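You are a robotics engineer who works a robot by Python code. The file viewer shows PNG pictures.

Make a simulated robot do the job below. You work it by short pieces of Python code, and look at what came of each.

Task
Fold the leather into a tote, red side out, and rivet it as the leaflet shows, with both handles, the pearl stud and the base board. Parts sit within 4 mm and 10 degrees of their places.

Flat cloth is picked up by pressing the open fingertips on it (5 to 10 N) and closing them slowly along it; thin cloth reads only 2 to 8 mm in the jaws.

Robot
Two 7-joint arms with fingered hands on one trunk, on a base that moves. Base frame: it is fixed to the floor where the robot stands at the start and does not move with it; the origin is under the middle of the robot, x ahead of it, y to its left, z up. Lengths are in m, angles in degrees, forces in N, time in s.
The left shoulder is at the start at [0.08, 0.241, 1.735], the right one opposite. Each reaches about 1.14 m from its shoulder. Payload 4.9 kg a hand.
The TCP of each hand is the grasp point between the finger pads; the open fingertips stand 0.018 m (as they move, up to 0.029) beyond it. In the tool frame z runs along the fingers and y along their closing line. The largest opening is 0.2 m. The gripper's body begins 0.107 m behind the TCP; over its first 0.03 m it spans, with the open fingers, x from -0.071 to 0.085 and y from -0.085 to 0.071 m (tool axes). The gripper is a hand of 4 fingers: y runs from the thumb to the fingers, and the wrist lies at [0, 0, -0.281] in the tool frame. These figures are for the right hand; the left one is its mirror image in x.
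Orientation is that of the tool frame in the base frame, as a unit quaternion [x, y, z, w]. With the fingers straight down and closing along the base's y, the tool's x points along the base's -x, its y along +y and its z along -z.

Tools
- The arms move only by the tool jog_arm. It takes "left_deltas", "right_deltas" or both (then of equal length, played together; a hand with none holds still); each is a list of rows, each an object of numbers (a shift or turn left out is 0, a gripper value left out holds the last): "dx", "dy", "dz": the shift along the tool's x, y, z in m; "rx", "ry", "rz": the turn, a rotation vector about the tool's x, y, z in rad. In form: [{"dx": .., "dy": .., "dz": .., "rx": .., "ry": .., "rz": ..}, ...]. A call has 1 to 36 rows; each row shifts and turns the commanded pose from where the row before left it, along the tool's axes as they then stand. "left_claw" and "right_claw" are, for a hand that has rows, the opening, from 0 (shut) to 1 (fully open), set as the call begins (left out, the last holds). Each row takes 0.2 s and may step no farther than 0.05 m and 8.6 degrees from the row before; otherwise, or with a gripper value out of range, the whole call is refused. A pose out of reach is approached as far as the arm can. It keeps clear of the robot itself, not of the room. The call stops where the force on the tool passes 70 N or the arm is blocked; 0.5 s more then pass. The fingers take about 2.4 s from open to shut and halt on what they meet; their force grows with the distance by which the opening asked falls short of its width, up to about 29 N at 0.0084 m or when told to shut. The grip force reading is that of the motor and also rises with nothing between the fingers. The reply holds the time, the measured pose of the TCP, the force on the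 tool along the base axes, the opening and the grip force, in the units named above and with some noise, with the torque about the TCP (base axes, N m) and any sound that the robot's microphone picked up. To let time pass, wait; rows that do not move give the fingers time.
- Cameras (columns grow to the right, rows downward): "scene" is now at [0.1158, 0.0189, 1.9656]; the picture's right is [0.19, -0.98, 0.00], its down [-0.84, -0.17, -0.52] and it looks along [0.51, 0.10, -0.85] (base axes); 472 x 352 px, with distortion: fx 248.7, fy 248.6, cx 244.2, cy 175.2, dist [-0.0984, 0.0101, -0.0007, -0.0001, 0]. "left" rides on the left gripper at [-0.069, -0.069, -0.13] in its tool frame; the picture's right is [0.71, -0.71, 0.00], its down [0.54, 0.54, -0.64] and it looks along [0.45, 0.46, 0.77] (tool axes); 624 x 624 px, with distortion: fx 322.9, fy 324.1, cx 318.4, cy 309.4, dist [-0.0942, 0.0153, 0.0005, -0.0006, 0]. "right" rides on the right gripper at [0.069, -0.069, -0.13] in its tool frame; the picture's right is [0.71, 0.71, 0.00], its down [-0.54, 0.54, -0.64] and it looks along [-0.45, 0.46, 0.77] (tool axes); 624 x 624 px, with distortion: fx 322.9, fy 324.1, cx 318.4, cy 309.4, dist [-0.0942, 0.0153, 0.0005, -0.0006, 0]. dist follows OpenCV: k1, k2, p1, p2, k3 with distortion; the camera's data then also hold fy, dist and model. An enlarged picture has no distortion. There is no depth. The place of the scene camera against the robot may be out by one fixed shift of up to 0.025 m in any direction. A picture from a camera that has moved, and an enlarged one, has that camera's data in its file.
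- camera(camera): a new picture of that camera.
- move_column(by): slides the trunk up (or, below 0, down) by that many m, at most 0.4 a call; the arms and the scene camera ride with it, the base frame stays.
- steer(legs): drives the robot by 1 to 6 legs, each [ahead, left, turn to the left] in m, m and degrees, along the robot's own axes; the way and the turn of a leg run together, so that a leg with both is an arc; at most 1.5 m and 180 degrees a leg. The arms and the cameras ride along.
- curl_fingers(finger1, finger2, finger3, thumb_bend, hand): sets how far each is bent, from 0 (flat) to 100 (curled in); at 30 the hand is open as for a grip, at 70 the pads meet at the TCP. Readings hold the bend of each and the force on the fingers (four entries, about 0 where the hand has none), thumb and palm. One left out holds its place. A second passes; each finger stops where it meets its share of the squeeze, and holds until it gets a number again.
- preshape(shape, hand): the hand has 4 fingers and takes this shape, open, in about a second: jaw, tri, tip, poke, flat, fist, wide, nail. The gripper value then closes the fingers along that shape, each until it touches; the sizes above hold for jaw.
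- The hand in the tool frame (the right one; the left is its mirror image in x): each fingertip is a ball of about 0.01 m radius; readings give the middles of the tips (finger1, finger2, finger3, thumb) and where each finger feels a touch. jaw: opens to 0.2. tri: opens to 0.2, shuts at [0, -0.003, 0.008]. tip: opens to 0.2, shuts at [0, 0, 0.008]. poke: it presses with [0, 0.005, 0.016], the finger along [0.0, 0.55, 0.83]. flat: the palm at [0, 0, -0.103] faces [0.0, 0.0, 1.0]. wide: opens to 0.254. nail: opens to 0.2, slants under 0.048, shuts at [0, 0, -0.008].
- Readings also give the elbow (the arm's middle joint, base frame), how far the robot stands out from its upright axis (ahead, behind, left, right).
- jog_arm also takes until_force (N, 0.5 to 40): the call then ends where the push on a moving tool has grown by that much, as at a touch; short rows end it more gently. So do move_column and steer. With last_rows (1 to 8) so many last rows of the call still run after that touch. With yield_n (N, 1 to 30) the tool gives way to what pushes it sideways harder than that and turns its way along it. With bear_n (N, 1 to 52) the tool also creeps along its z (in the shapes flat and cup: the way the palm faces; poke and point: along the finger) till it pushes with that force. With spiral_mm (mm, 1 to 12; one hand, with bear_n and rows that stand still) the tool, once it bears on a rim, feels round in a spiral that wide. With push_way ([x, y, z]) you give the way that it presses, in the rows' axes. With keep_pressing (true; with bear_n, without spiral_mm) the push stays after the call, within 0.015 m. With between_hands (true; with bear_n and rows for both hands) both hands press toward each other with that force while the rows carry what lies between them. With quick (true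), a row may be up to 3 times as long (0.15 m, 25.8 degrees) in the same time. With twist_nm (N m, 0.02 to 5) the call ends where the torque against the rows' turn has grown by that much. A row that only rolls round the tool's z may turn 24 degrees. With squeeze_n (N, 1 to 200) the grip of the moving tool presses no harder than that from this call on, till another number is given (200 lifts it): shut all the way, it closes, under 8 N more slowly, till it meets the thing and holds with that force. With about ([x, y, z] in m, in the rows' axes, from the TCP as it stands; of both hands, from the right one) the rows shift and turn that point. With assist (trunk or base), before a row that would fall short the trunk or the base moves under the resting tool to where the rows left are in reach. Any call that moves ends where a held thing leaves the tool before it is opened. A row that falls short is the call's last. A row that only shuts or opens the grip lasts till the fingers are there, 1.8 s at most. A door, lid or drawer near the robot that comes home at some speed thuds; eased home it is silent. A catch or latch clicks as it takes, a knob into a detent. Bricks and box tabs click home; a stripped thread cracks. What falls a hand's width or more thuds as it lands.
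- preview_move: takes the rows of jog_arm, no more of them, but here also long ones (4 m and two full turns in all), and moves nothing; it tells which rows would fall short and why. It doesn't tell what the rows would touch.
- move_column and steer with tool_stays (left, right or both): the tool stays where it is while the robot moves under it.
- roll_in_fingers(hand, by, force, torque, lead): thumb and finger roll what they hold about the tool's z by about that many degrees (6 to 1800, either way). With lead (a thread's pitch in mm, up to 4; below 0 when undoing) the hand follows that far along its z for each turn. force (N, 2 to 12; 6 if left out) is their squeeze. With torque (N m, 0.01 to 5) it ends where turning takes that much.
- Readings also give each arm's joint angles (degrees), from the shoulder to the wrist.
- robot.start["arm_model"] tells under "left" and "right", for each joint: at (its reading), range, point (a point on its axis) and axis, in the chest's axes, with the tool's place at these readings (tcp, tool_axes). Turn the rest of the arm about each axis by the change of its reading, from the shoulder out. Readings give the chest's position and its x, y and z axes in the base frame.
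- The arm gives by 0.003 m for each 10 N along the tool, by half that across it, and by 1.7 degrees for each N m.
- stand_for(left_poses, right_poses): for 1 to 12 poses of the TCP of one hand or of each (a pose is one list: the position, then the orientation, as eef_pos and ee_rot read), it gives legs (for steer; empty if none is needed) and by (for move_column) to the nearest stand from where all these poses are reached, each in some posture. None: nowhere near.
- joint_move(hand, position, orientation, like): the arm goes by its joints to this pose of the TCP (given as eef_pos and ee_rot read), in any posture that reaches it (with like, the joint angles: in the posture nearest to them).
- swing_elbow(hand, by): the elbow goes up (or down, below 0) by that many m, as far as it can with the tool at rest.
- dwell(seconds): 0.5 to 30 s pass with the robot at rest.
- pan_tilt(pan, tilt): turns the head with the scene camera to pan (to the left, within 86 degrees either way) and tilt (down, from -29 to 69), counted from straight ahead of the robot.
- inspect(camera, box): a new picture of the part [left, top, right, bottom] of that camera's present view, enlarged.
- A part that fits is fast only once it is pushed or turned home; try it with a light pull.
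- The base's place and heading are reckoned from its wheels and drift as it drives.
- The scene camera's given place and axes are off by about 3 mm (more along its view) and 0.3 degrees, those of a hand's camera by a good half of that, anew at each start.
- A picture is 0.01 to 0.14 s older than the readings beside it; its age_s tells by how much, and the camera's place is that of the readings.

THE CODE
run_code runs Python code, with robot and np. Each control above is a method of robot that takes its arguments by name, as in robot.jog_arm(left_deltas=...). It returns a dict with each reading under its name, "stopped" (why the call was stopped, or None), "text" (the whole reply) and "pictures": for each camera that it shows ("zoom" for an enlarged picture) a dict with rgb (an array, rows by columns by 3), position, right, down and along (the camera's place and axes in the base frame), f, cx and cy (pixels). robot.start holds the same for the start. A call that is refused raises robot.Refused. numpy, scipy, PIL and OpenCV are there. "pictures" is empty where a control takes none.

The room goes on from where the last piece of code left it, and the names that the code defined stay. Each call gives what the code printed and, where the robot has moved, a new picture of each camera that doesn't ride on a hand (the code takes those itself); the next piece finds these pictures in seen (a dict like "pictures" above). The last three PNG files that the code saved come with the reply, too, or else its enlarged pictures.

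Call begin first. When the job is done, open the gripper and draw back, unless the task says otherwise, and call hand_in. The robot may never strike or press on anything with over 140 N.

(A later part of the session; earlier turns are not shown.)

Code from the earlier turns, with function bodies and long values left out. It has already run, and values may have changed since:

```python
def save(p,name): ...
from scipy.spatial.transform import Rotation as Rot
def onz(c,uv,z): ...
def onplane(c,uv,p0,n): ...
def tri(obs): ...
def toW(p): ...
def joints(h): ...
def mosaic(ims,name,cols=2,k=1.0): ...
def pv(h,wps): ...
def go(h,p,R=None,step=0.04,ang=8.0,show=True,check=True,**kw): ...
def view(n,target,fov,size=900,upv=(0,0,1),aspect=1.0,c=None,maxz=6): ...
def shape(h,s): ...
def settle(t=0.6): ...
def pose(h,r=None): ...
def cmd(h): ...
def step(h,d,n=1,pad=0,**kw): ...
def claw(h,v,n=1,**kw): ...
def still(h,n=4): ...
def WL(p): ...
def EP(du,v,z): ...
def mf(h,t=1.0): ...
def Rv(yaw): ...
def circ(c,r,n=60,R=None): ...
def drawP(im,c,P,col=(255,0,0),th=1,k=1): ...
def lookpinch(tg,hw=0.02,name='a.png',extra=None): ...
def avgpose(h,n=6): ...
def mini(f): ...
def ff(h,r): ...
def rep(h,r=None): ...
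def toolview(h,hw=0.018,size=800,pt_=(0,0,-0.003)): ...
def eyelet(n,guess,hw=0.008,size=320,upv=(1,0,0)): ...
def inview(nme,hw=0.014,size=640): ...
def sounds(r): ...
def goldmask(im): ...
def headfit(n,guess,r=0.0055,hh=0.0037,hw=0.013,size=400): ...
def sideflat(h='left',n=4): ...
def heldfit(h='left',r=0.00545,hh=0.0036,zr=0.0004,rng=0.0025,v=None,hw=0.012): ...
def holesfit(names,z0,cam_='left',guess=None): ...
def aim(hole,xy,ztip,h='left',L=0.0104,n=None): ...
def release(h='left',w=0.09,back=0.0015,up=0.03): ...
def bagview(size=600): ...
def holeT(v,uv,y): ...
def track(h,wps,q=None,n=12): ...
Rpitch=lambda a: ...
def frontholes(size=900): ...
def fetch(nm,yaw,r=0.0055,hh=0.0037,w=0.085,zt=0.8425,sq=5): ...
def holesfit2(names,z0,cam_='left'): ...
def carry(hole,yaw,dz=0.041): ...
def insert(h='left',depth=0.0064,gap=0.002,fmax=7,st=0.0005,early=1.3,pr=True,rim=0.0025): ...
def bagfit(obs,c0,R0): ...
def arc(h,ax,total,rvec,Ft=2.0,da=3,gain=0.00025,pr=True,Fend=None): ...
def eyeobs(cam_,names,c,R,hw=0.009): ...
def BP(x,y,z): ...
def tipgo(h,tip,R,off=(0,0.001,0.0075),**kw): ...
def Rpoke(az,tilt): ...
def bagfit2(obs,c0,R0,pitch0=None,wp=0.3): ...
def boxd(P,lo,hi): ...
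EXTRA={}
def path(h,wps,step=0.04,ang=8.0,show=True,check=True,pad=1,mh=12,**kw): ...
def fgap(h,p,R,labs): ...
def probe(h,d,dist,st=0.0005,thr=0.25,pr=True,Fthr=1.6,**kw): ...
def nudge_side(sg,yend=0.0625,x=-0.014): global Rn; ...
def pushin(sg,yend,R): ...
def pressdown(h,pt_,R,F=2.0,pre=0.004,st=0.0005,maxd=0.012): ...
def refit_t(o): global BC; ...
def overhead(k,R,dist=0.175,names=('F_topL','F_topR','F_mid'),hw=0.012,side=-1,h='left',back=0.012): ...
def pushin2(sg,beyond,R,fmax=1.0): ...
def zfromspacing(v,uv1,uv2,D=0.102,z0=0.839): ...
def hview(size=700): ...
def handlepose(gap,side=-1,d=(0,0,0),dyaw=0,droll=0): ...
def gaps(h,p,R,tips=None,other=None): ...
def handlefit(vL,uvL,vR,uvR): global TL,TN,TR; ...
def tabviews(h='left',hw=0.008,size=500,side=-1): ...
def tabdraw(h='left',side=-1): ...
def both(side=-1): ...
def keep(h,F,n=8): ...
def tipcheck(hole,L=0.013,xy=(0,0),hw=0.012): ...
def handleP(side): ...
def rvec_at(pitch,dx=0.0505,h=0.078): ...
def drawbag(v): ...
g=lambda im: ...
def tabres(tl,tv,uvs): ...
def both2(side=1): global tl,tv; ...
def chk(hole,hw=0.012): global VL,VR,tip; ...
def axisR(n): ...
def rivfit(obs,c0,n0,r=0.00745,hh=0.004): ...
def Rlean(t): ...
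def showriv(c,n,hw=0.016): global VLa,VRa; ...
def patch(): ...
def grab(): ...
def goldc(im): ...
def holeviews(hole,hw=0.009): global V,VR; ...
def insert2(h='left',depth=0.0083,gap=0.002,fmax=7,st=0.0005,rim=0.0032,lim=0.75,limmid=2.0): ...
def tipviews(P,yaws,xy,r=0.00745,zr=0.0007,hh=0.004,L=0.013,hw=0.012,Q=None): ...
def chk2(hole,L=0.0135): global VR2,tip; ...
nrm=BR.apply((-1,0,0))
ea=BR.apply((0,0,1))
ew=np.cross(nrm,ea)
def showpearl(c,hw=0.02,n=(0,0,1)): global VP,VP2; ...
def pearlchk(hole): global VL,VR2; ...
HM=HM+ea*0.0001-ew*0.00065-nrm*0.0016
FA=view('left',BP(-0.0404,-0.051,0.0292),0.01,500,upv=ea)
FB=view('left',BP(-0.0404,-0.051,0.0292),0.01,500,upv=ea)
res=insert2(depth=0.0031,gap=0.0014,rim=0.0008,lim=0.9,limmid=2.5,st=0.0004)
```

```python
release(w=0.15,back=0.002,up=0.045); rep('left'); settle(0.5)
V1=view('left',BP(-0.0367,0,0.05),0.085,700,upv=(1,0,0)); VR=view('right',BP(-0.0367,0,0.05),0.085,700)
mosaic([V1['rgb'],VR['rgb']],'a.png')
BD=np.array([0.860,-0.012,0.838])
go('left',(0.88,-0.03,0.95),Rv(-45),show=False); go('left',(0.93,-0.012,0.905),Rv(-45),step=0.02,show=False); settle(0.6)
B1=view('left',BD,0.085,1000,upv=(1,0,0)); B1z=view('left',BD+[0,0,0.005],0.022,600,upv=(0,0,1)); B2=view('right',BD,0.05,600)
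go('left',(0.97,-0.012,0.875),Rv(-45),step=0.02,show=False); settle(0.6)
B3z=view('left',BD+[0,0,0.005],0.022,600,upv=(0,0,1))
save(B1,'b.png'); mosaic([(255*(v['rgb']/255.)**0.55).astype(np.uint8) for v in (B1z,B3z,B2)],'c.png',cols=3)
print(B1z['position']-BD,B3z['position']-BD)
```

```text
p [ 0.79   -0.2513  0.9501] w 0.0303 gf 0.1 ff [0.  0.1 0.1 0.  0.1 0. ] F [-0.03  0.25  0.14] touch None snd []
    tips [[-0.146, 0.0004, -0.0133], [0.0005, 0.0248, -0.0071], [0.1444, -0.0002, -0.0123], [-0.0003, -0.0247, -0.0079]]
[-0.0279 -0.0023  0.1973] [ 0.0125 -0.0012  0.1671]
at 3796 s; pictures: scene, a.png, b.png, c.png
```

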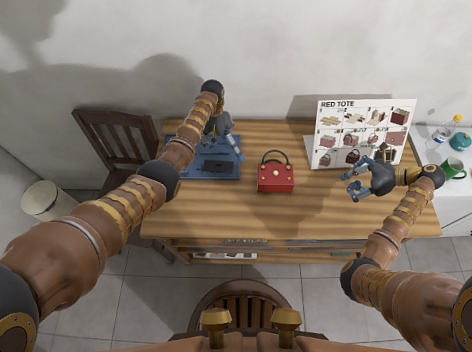

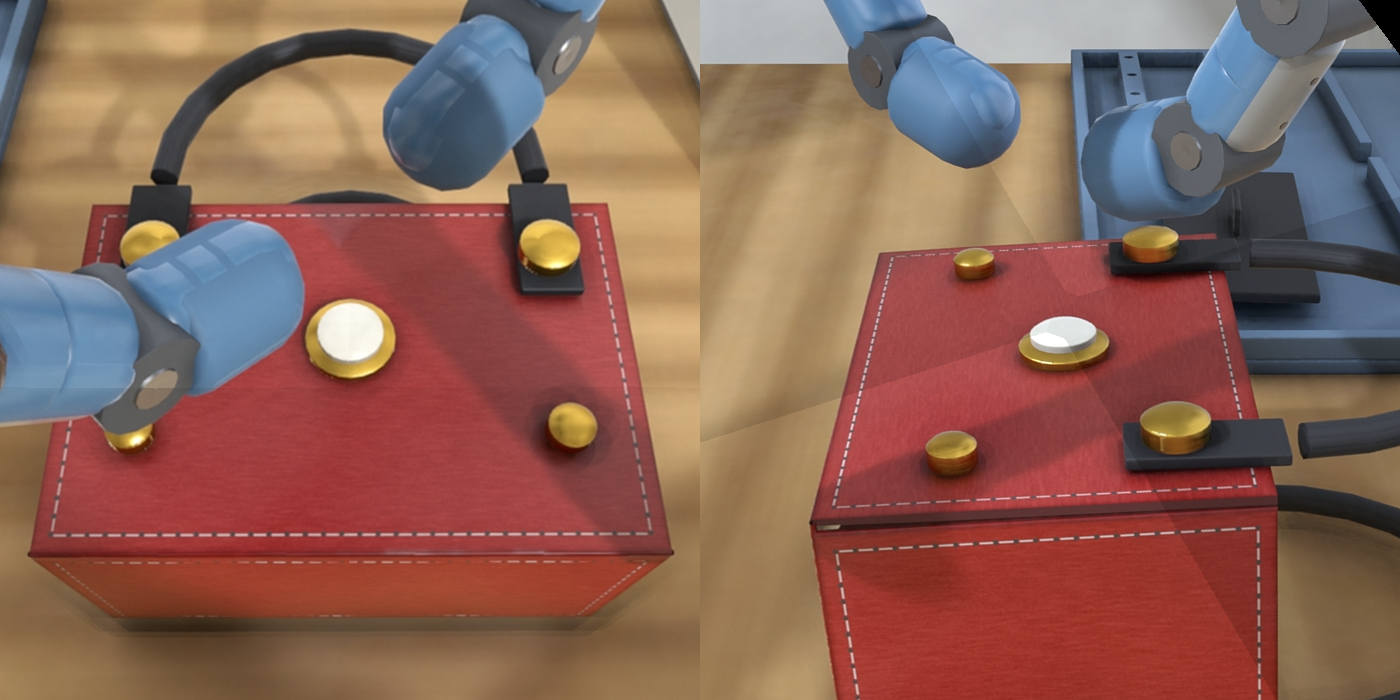

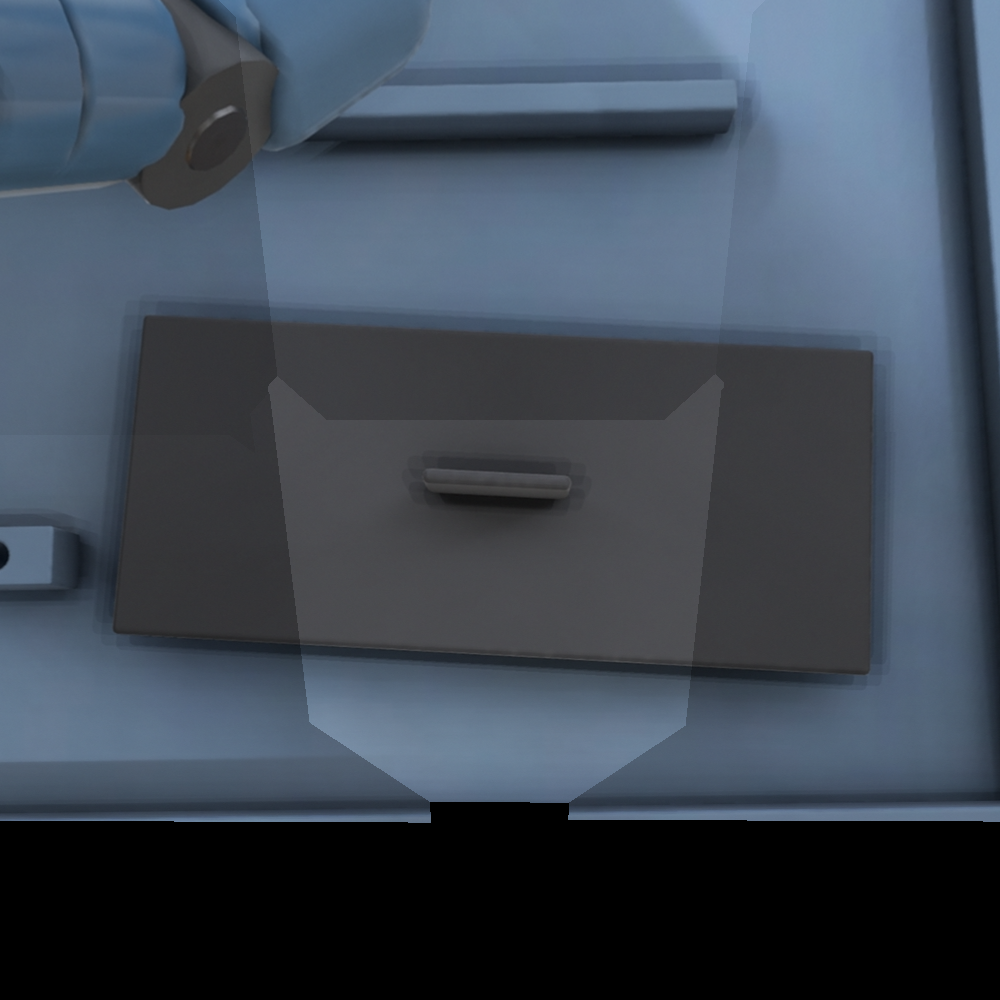

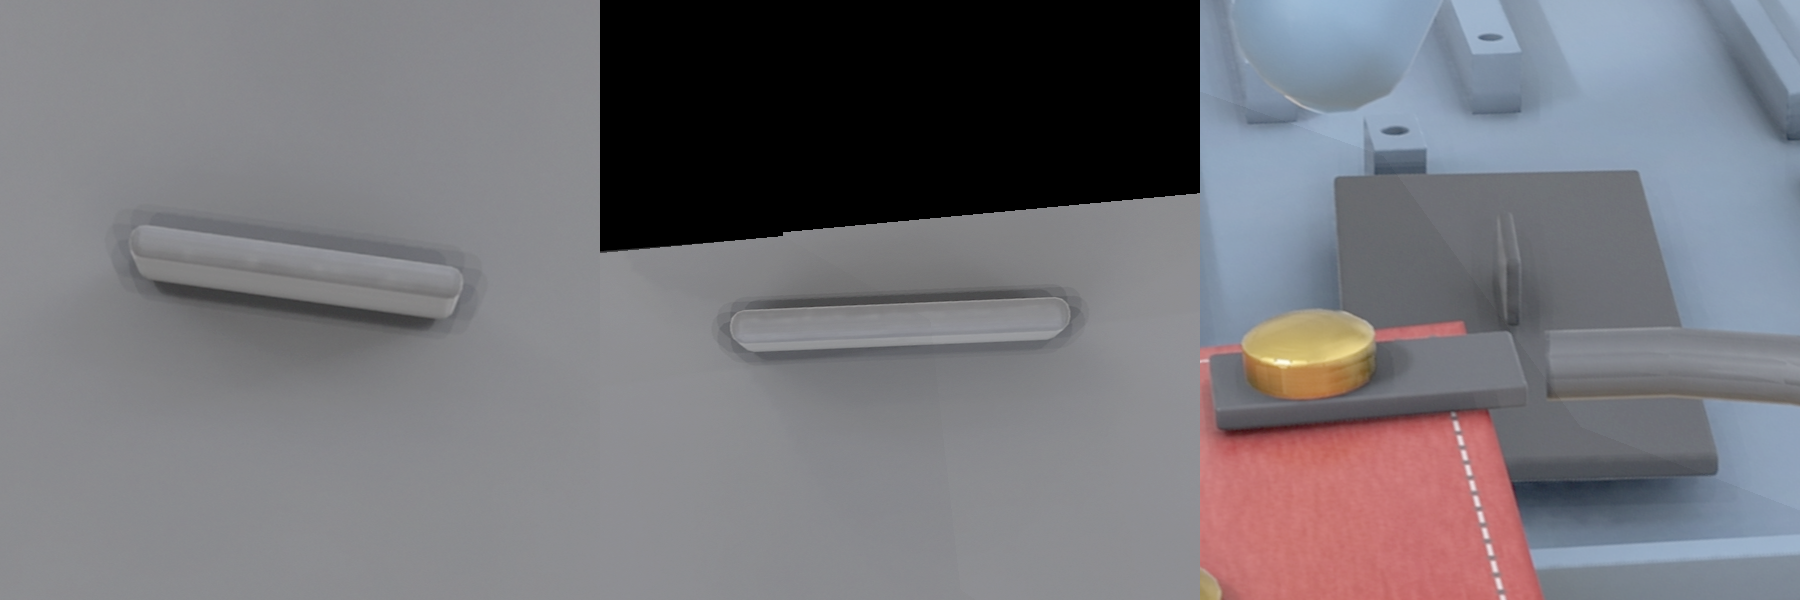

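```python
for a,b in [((114,632),(135,178)),((145,317),(438,171)),((873,352),(517,462))]: print(tri([(B1,np.array(a)),(B2,np.array(b))]))
print('tab top near end',tri([(B1,np.array((569,483))),(B2,np.array((313,262)))]),'far',tri([(B1,np.array((426,475))),(B2,np.array((305,215)))]))
shape('left','tip'); claw('left',0.84,2)
ew=np.cross(nrm,ea); ew[2]=0; ew/=np.linalg.norm(ew)
yb=np.degrees(np.arctan2(ew[1],ew[0]))-90; Rg=Rv(-90+yb); G0=BP(0,0,0.081); print(yb,G0)
p,R=cmd('left')
path('left',[((p[0],p[1],0.95),R),((0.85,-0.1,0.955),Rg),((G0[0],G0[1],0.955),Rg)],show=False); settle(0.5)
V1=view('left',BP(-0.0367,0,0.05),0.085,700,upv=(1,0,0)); VR=view('right',BP(-0.0367,0,0.05),0.085,700)
mosaic([drawbag(V1),drawbag(VR)],'a.png')
```

```text
(array([0.8376, 0.0532, 0.8369]), [array([-0.1,  0.6]), array([ 0.5, -0. ])])
(array([0.8927, 0.0502, 0.8369]), [array([ 0. , -0.5]), array([-0.4,  0.1])])
(array([ 0.8859, -0.0769,  0.8362]), [array([-0.1,  1.2]), array([ 1.3, -0.4])])
tab top near end (array([ 0.861 , -0.0233,  0.8491]), [array([-0. ,  0.6]), array([ 0.6, -0.1])]) far (array([ 0.8624, -0.0002,  0.8486]), [array([-0. ,  0.7]), array([ 0.6, -0.1])])
0.12427605154040577 [ 0.8232 -0.2518  0.8679]
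at 3802 s; pictures: scene, a.png
```

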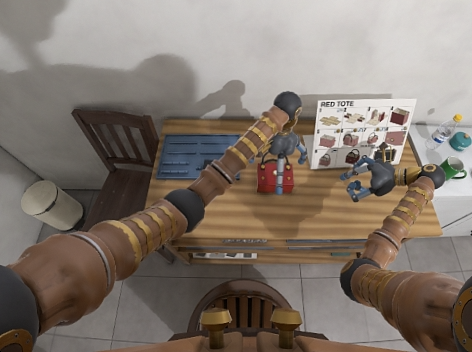

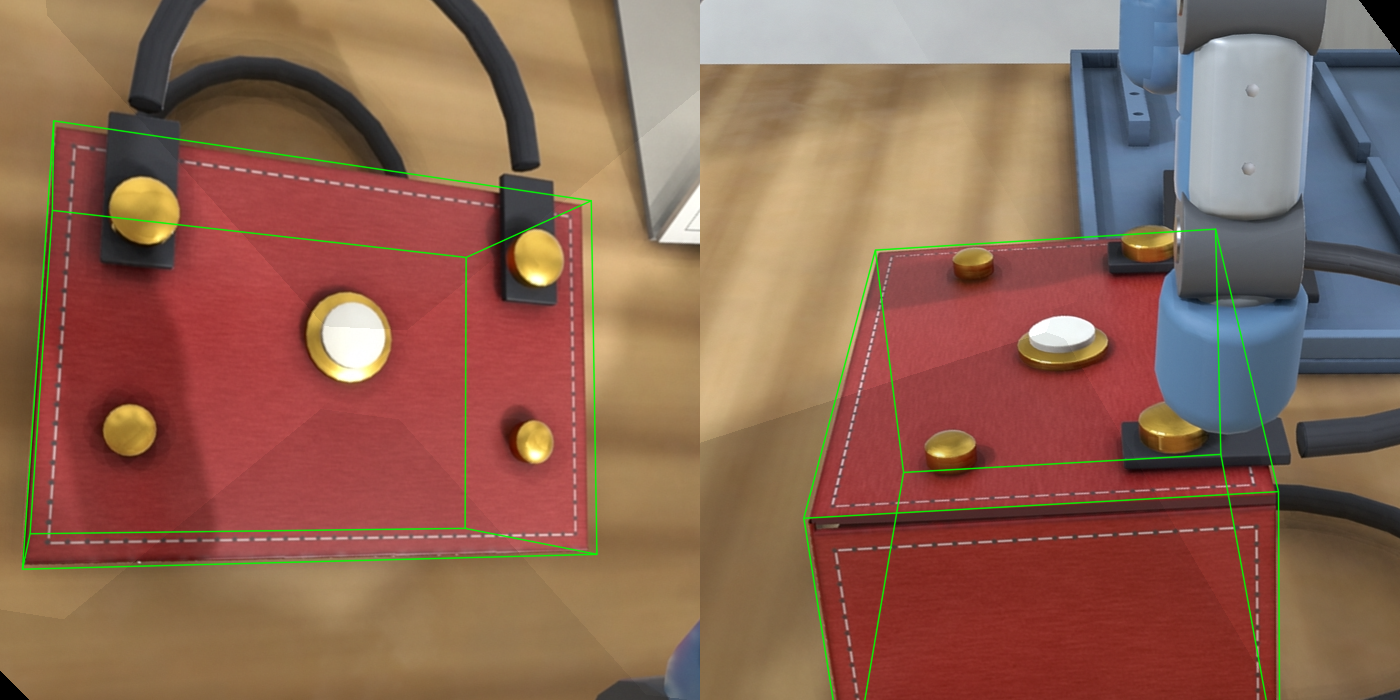

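```python
G0=G0+[-0.0005,0.0005,-0.0008]
go('left',G0+[0,0,0.008],Rg,step=0.008,show=False); settle(0.5); r=rep('left'); assert ff('left',r).sum()<0.8
claw('left',0.0,6,squeeze_n=3); rep('left'); sideflat(); r=rep('left')
eu=np.array([ew[1],-ew[0],0]); axv=np.cross(eu,[0,0,1])
E=BP(0.0355,0,0)+[-0.0005,0.0005,0]; E[2]=0.82
print(E+rvec_at(10,0.0355,0.081),cmd('left')[0]-[0,0,0.008])
for pt_ in (10,16,22,28,34,40,46,52):
    tgt=E+rvec_at(pt_,0.0355,0.081)+[0,0,0.008]
    r=step('left',tgt-cmd('left')[0],2,3); F=toW(r['left_mean force']); print(pt_,np.round(cmd('left')[0],4),np.round(F,1),ff('left',r),sounds(r))
    if np.linalg.norm(F)>3.5: break
VR=view('right',(0.75,-0.255,0.88),0.16,800); save(VR,'a.png')
```

```text
p [ 0.8237 -0.251   0.8751] w 0.1677 gf 0.0 ff [0.  0.1 0.1 0.  0.  0. ] F [-0.16 -0.01 -0.08] touch None snd []
    tips [[-0.1439, 0.0001, -0.0107], [-0.0001, 0.0933, 0.0081], [0.1461, -0.0005, -0.0132], [-0.0007, -0.0933, 0.0076]]
p [ 0.8237 -0.251   0.8751] w 0.1378 gf 3.4 ff [0.1 2.3 0.1 0.1 2.3 0.1] F [-0.15 -0.3   0.02] touch [None, [0.0005, 0.0703, 0.0079], None, [-0.0002, -0.071, 0.0078]] snd []
    tips [[-0.1319, -0.0004, -0.0024], [-0.0001, 0.0781, 0.0077], [0.1329, -0.0003, -0.0021], [-0.0002, -0.0792, 0.0079]]
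bend [2.0, 43.0, 10.0, 42.0] [0.  2.3 0.  0.1 2.1 0.1]
p [ 0.8237 -0.251   0.8751] w 0.1467 gf 2.6 ff [0.  2.2 0.  0.  2.2 0.1] F [-0.05 -0.09  0.19] touch [None, [0.0, 0.0698, 0.0072], None, [-0.0003, -0.0708, 0.0072]] snd []
    tips [[-0.14, -0.0005, -0.0099], [-0.0001, 0.0781, 0.0077], [0.1389, -0.0005, -0.0087], [-0.0002, -0.0792, 0.0079]]
[ 0.8179 -0.2515  0.869 ] [ 0.8237 -0.251   0.8671]
10 [ 0.8185 -0.2515  0.8769] [ 0.3 -0.1 -0.3] [0.  2.1 0.1 0.  2.4 0. ] []
16 [ 0.8124 -0.2517  0.8843] [-0.  -0.  -0.8] [0.  2.2 0.  0.  2.3 0.1] []
22 [ 0.8063 -0.2518  0.8915] [ 0.  -0.5 -0.7] [0.  2.4 0.  0.1 2.3 0. ] []
28 [ 0.7992 -0.2517  0.8973] [ 0.3  0.3 -0.3] [0.1 2.3 0.1 0.  2.3 0.1] []
34 [ 0.7916 -0.2516  0.9028] [ 0.3 -0.2 -0.7] [0.1 2.3 0.  0.  2.3 0. ] []
40 [ 0.7835 -0.2515  0.9072] [0.5 0.  0.4] [0.  2.3 0.1 0.  2.4 0. ] []
46 [ 0.775  -0.2515  0.9109] [ 0.1  0.1 -0.5] [0.  2.4 0.  0.  2.3 0. ] []
52 [ 0.766  -0.2515  0.9137] [ 0.1 -0.3 -0.2] [0.  2.3 0.  0.  2.3 0.1] []
at 3823 s; pictures: scene, a.png
```

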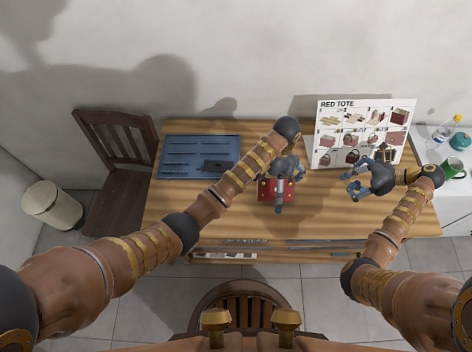

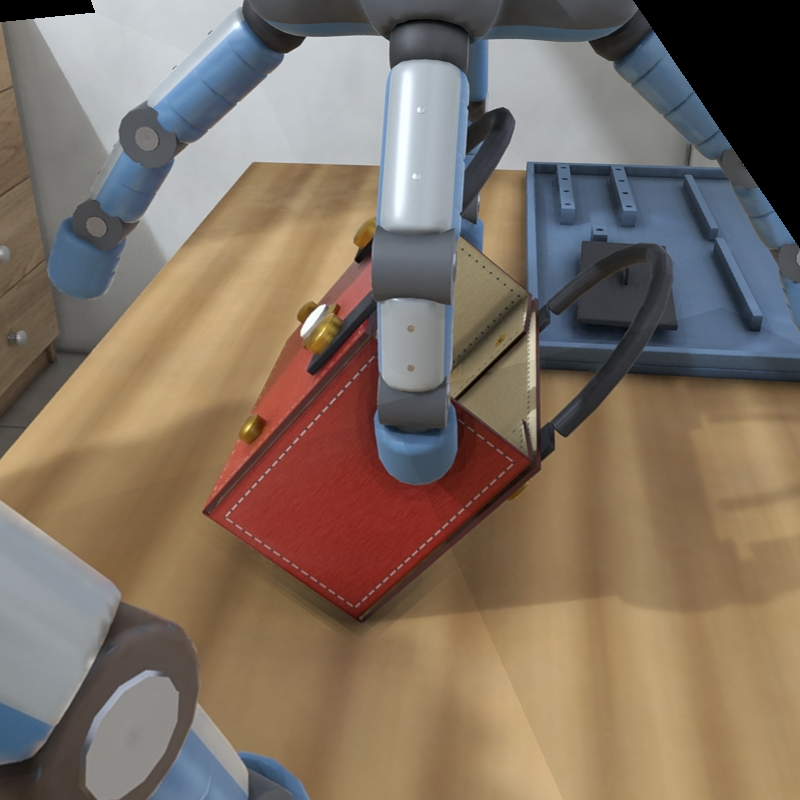

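```python
pin=cmd('left')[0]-[0,0,0.008]; pl0=pin-ew*0.0705
A_=[onplane(VR,uv,pl0,ew) for uv in [(362,622),(203,512),(538,467)]]; print(np.round(A_,4))
d=A_[2]-A_[0]; pit=np.degrees(np.arctan2(d[2],d@eu)); d2=A_[1]-A_[0]; pit2=np.degrees(np.arctan2(d2[2],d2@eu))-90; print('pitch',pit,pit2,np.linalg.norm(d))
rv=pin-A_[0]; rv[2]=pin[2]-0.82; rv-=ew*(rv@ew); print(rv,np.linalg.norm(rv))
pit=(pit+pit2)/2
cur=arc('left',axv,24,rv,Ft=2.0,da=3)
cur=arc('left',axv,89-pit-24,cur,Ft=1.5,da=3,Fend=1.0)
step('left',(0,0,0.012),4,2); r=rep('left'); p,R=cmd('left')
sv=dict(EXTRA); EXTRA.clear()
go('left',(0.768,-0.25,p[2]),Rv(-90),step=0.006,show=False); settle(0.5)
step('left',(0,0,-0.006),3,1)
for i in range(24):
    r=step('left',(0,0,-0.0006),1,3); F=toW(r['left_mean force'])
    if F[2]>0: print(i,np.round(cmd('left')[0],4),np.round(F,1))
    if F[2]>1.5: break
VR=view('right',(0.768,-0.25,0.88),0.14,800); save(VR,'a.png'); rep('left')
```

```text
[[ 0.7443 -0.3221  0.8226]
 [ 0.6882 -0.3222  0.8678]
 [ 0.8039 -0.322   0.896 ]]
pitch 50.89658335225239 51.12339365435548 0.09460568546088581
[0.0219 0.     0.0857] 0.08847929501755686
3 [ 0.7616 -0.2516  0.9147] [0.2 0.3 0.9] 0.9 0 [2.4 2.5] []
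6 [ 0.7569 -0.2516  0.9152] [0.2 0.  0.9] 1.0 0 [2.4 2.6] []
9 [ 0.7523 -0.2516  0.9156] [0.1 0.6 0.9] 0.9 0 [2.3 2.6] []
12 [ 0.7477 -0.2516  0.9156] [ 0.1 -0.   3. ] 3.0 0 [2.6 2.6] []
15 [ 0.7431 -0.2517  0.9159] [-0.1 -0.8  1.8] 1.8 0 [2.7 2.4] []
18 [ 0.7385 -0.2517  0.9158] [-0.2  0.2  1.9] 1.9 0 [2.5 2.6] []
21 [ 0.7338 -0.2517  0.9154] [-0.2 -1.3  1.2] 1.2 0 [3.  1.9] []
24 [ 0.7293 -0.2518  0.9145] [-0.8 -0.6  2.2] 2.3 0 [2.7 2.2] []
3 [ 0.7251 -0.2518  0.9138] [-0.6 -0.6  1.4] 1.5 0 [2.6 2.4] []
6 [ 0.7209 -0.2518  0.9129] [-0.5 -0.1  0.7] 0.8 0 [2.4 2.4] []
8 [ 0.7169 -0.2518  0.9116] [-0.6  0.1  1. ] 1.2 0 [2.3 2.5] []
11 [ 0.7128 -0.2518  0.9102] [-1.   0.1  1.3] 1.6 0 [2.3 2.5] []
14 [ 0.7088 -0.2518  0.9088] [-0.2  0.1  0.1] 0.2 0 [2.4 2.5] []
p [ 0.7087 -0.2518  0.9208] w 0.1463 gf 2.5 ff [0.1 2.4 0.  0.  2.5 0.2] F [-0.13 -0.14 -0.91] touch [None, [0.0003, 0.0698, 0.0079], None, [0.0, -0.0714, 0.0081]] snd []
    tips [[-0.14, -0.0005, -0.0099], [-0.0001, 0.0781, 0.0077], [0.1389, -0.0005, -0.0087], [-0.0002, -0.0792, 0.0079]]
  near: {'bag': (2, 'f2tip')}
6 [ 0.7676 -0.2499  0.9109] [-0.6  0.1  0.6]
7 [ 0.7675 -0.2498  0.9103] [-0.8 -0.2  1.7]
p [ 0.7675 -0.2498  0.9103] w 0.1463 gf 2.6 ff [0.  2.4 0.1 0.  2.4 0. ] F [-1.07 -0.09  1.65] touch [None, [-0.0005, 0.0701, 0.0087], None, [0.0, -0.0706, 0.0086]] snd []
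    tips [[-0.14, -0.0005, -0.0099], [-0.0001, 0.0781, 0.0077], [0.1389, -0.0005, -0.0087], [-0.0002, -0.0792, 0.0079]]
at 3848 s; pictures: scene, a.png
```

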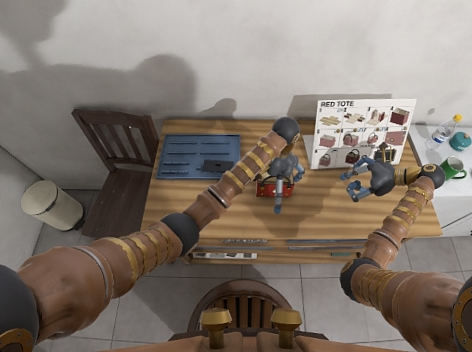

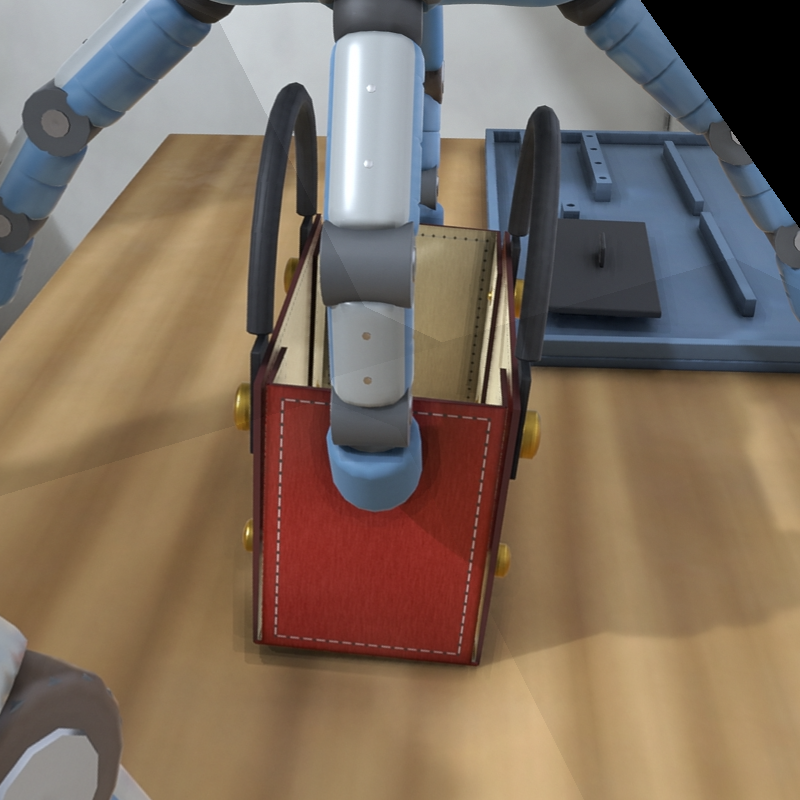

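```python
pin=cmd('left')[0]-[0,0,0.008]; pl0=pin-np.array([0,0.0705,0])
A_=[onplane(VR,uv,pl0,np.array([0,1.,0])) for uv in [(254,642),(481,665)]]; print(np.round(A_,4))
d=A_[1]-A_[0]; tl_=-np.degrees(np.arctan2(d[2],d[0])); print(tl_)
rv=pin-A_[1]; rv[1]=0; rv[2]=pin[2]-0.82
cur=arc('left',np.array([0,-1.,0]),tl_,rv,Ft=1.5,da=1.5)
claw('left',0.84,4); rep('left'); pin=cmd('left')[0]
BR=Rot.identity(); BC=np.array([pin[0],pin[1],0.82]); EXTRA.update(sv)
step('left',(0,0,0.05),8,2); settle(0.5); print(joints('left'))
V1=view('left',BP(0,0,0.06),0.11,900,upv=(1,0,0)); VR=view('right',BP(0,0,0.07),0.11,900)
mosaic([drawbag(V1),drawbag(VR)],'a.png')
```

```text
[[ 0.7261 -0.3203  0.8286]
 [ 0.7989 -0.3203  0.8235]]
4.023996258780738
1 [ 0.7656 -0.2498  0.9096] [-1.2 -0.1  1.5] 1.8 0 [2.4 2.5] []
3 [ 0.7638 -0.2498  0.909 ] [-0.9  0.6  1. ] 1.2 0 [2.4 2.5] []
4 [ 0.7619 -0.2498  0.9081] [-0.7  0.2 -0. ] 0.3 0 [2.5 2.5] []
p [ 0.7619 -0.2498  0.9081] w 0.168 gf 0.1 ff [0.  0.1 0.1 0.  0.  0. ] F [ 0.04 -0.08  0.36] touch None snd []
    tips [[-0.1464, 0.0004, -0.0135], [-0.0006, 0.0929, 0.0092], [0.1452, -0.0009, -0.0127], [-0.0001, -0.0932, 0.0077]]
[ -14.2   25.2  -30.4   85.8   12.8 -106.9  -45. ]
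at 3856 s; pictures: scene, a.png
```

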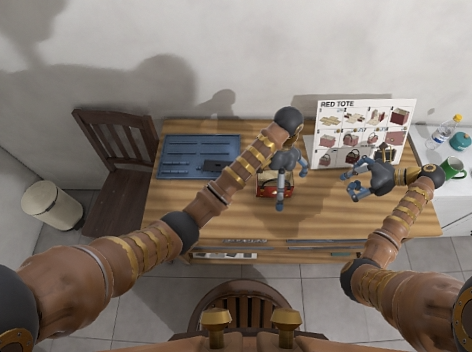

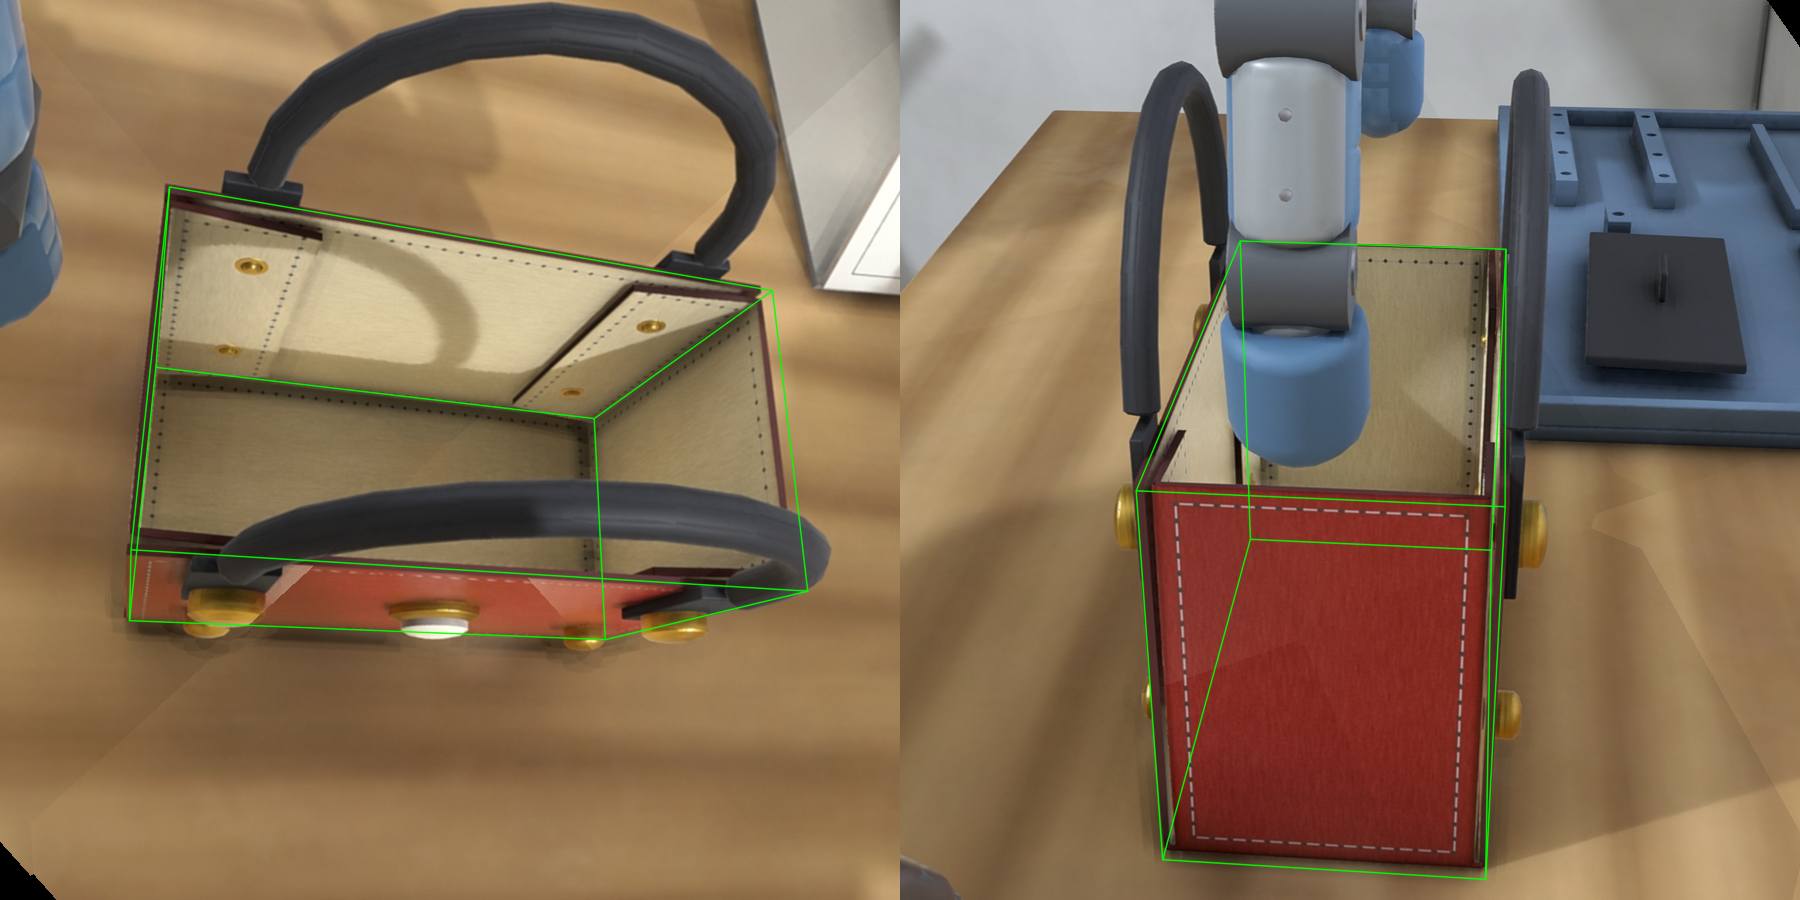

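```python
go('left',(0.762,-0.25,1.005),Rv(-90),step=0.015,show=False,check=True) if 'every row' in pv('left',[((0.762,-0.25,1.005),Rv(-90))]) else print('no')
go('left',(0.831,-0.319,1.012),Rv(-90),step=0.02,show=False); settle(0.8); print(joints('left'))
VT_=view('left',BP(0,0,0.0965),0.085,1300,upv=(1,0,0)); im=drawbag(VT_); mosaic([im],'a.png',cols=1); print(VT_['position'])
```

```text
[ -21.6   40.1  -27.8   69.    18.1 -104.7  -42.6]
[ 0.7607 -0.2512  1.1418]
at 3860 s; pictures: scene, a.png
```

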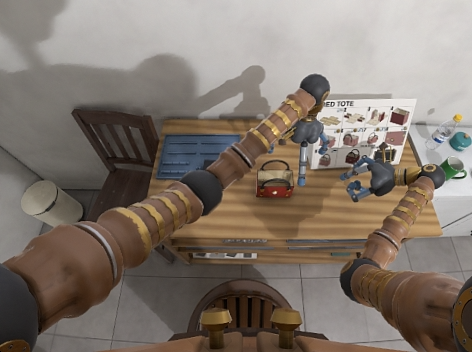

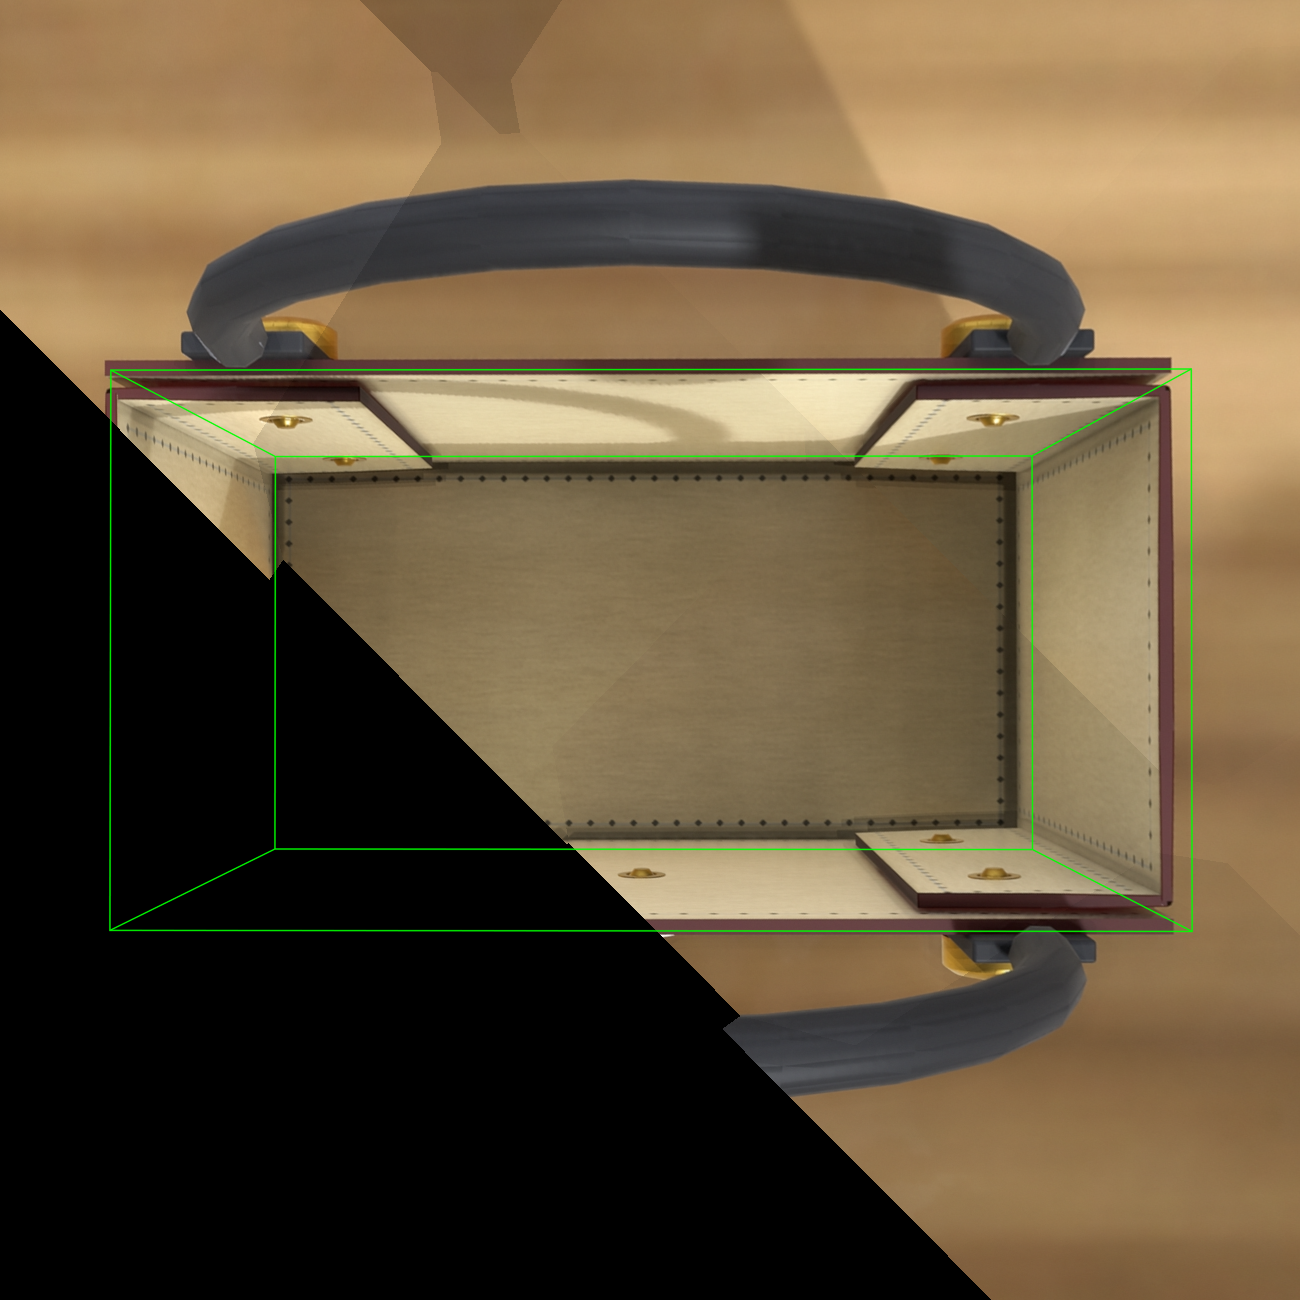

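```python
c_=(onz(VT_,(119,646.5),0.9165)+onz(VT_,(1159,646.5),0.9165))/2; print(c_); BC=np.array([c_[0],c_[1],0.82]); BR=Rot.from_euler('z',0.1,degrees=True)
TB=np.array([0.8617,-0.0118,0.849]); Rb_=Rv(-93.1)
path('left',[((0.85,-0.12,1.01),Rv(-90)),((TB[0],TB[1],0.93),Rb_)],show=False); claw('left',0.18,2)
go('left',(TB[0],TB[1],0.885),Rb_,step=0.008,show=False); settle(0.8); rep('left')
def tabP(c,R): return c+R.apply(np.array([[0,-0.012,0],[0,0.012,0]]))
def boardP(c,R): return c+R.apply(np.array([[-0.0276,-0.0636,0],[0.0276,-0.0636,0],[0.0276,0.0636,0],[-0.0276,0.0636,0],[-0.0276,-0.0636,0]]))
RB=Rot.from_euler('z',-3.1,degrees=True)
V1=view('left',TB,0.025,700,upv=(1,0,0)); V2=view('right',TB,0.04,700); ims=[]
for v in (V1,V2):
    im=(255*(v['rgb']/255.)**0.55).astype(np.uint8); drawP(im,v,tabP(TB,RB),(0,255,0)); drawP(im,v,boardP(TB-[0,0,0.0123],RB),(255,0,0)); ims.append(im)
mosaic(ims,'a.png')
```

```text
[ 0.7623 -0.2483  0.9165]
p [ 0.8623 -0.0116  0.8853] w 0.0357 gf 0.1 ff [0.1 0.  0.  0.  0.  0.1] F [-0.14  0.2  -0.06] touch None snd []
    tips [[-0.1463, 0.0005, -0.0129], [0.0004, 0.0276, 0.0077], [0.1457, 0.0002, -0.0128], [-0.0004, -0.0286, 0.0075]]
at 3869 s; pictures: scene, a.png
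```

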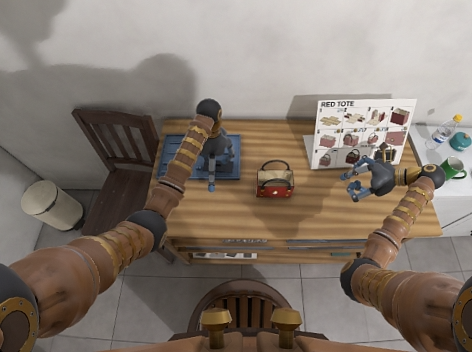

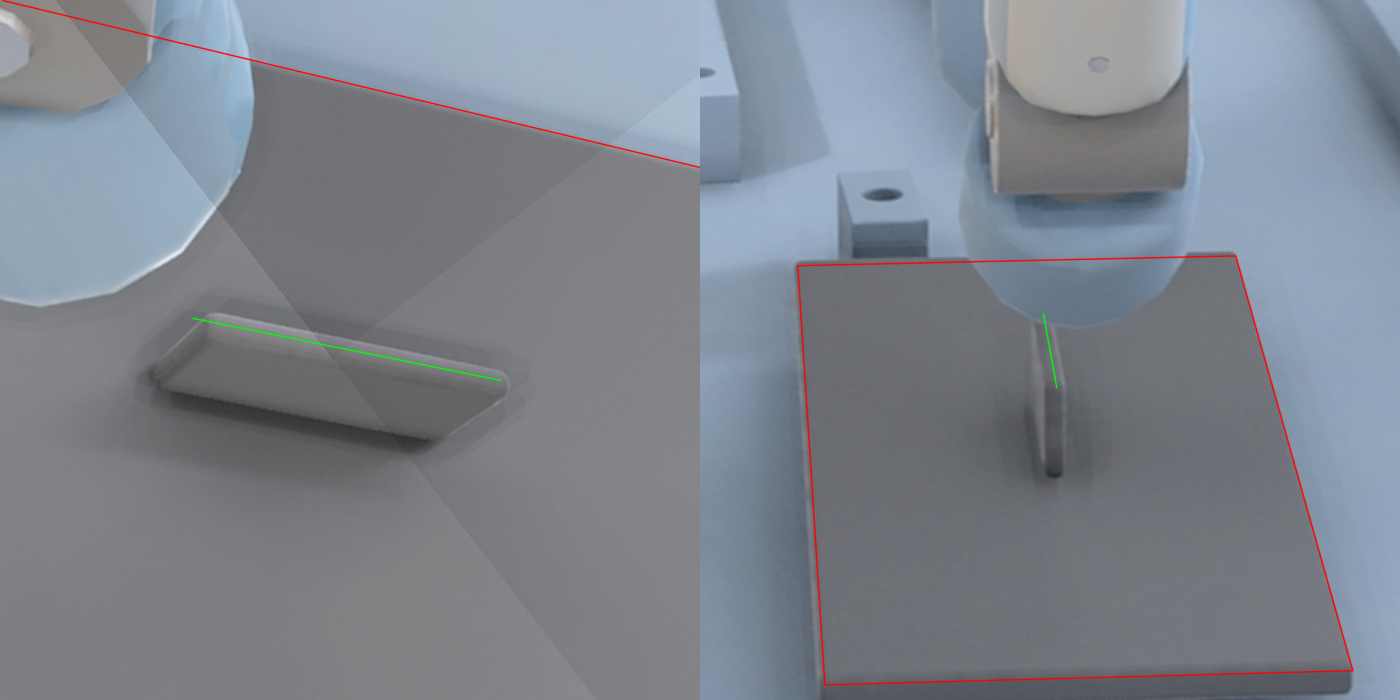

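```python
TB=TB+[0,-0.0006,0]; p0=cmd('left')[0]
step('left',np.array([TB[0],TB[1],0.864])-p0,5); r=step('left',(0,0,0.8585-0.864),4,3); rep('left',r)
for i in range(4):
    if ff('left',r).sum()>0.5: break
    r=step('left',(0,0,-0.0005),1,3)
print(np.round(cmd('left')[0],4),ff('left',r))
if ff('left',r).sum()>0.5: r=step('left',(0,0,0.0006),1,3)
r=claw('left',0.0,3,squeeze_n=5); rep('left',r); sideflat(); rep('left')
pgr,Rgr=pose('left'); Va=view('left',TB-[0,0,0.012],0.075,700,upv=(1,0,0))
step('left',(0,0,0.012),8,3); rep('left')
Vb=view('left',TB,0.075,700,upv=(1,0,0)); V2=view('right',TB,0.05,700); ims=[]
for v,dz in ((Va,0),(Vb,0.012),(V2,0.012)):
    im=(255*(v['rgb']/255.)**0.6).astype(np.uint8); drawP(im,v,boardP(TB+[0,0,dz-0.0123],RB),(255,0,0)); ims.append(im)
mosaic(ims,'a.png',cols=3)
```

```text
p [ 0.8619 -0.0125  0.8582] w 0.0357 gf 0.1 ff [0.1 0.  0.1 0.  0.1 0. ] F [-0.02  0.05  0.3 ] touch None snd []
    tips [[-0.1463, 0.0005, -0.0129], [0.0004, 0.0276, 0.0077], [0.1457, 0.0002, -0.0128], [-0.0004, -0.0286, 0.0075]]
[ 0.862  -0.0124  0.8573] [0.  0.  0.  0.  0.7 0. ]
p [ 0.862  -0.0123  0.8578] w 0.0202 gf 5.0 ff [0.  6.1 0.  0.1 4.7 0.1] F [-0.33 -0.04  0.79] touch [None, [0.0001, 0.0141, 0.0102], None, [0.0, -0.011, 0.0077]] snd []
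    tips [[-0.1328, 0.0001, -0.0029], [0.0002, 0.02, 0.0083], [0.1314, 0.0002, -0.0027], [0.0002, -0.0189, 0.0075]]
bend [7.0, 66.0, 7.0, 66.0] [0.1 5.5 0.  0.1 4.4 0. ]
p [ 0.862  -0.0123  0.8578] w 0.1265 gf 5.2 ff [0.  5.5 0.  0.  4.5 0. ] F [-0.09 -0.09  0.  ] touch [None, [-0.0005, 0.0136, 0.0097], None, [0.0005, -0.0112, 0.0077]] snd []
    tips [[-0.1387, -0.0005, -0.0105], [0.0002, 0.02, 0.0083], [0.1392, 0.0001, -0.009], [0.0002, -0.0189, 0.0075]]
p [ 0.8621 -0.0121  0.8699] w 0.1267 gf 4.7 ff [0.  4.3 0.  0.1 4.4 0. ] F [ 0.1   0.28 -0.5 ] touch [None, [-0.0004, 0.013, 0.0085], None, [0.0002, -0.0105, 0.0085]] snd []
    tips [[-0.1387, -0.0005, -0.0105], [0.0001, 0.021, 0.008], [0.1392, 0.0001, -0.009], [0.0002, -0.0189, 0.0075]]
at 3883 s; pictures: scene
```

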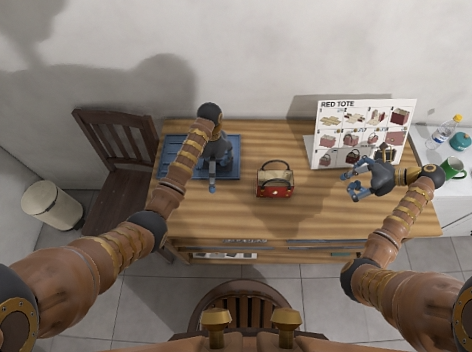

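```python
mosaic(ims,'brd.png',cols=3,k=0.9); r=still('left',6); rep('left',r)
```

```text
p [ 0.8621 -0.0121  0.8699] w 0.1267 gf 4.5 ff [0.1 4.2 0.1 0.  4.4 0. ] F [-0.08  0.35 -0.15] touch [None, [0.0002, 0.0126, 0.008], None, [0.0004, -0.01, 0.0081]] snd []
    tips [[-0.1387, -0.0005, -0.0105], [0.0001, 0.021, 0.008], [0.1392, 0.0001, -0.009], [0.0002, -0.0189, 0.0075]]
at 3885 s; pictures: scene, brd.png
```

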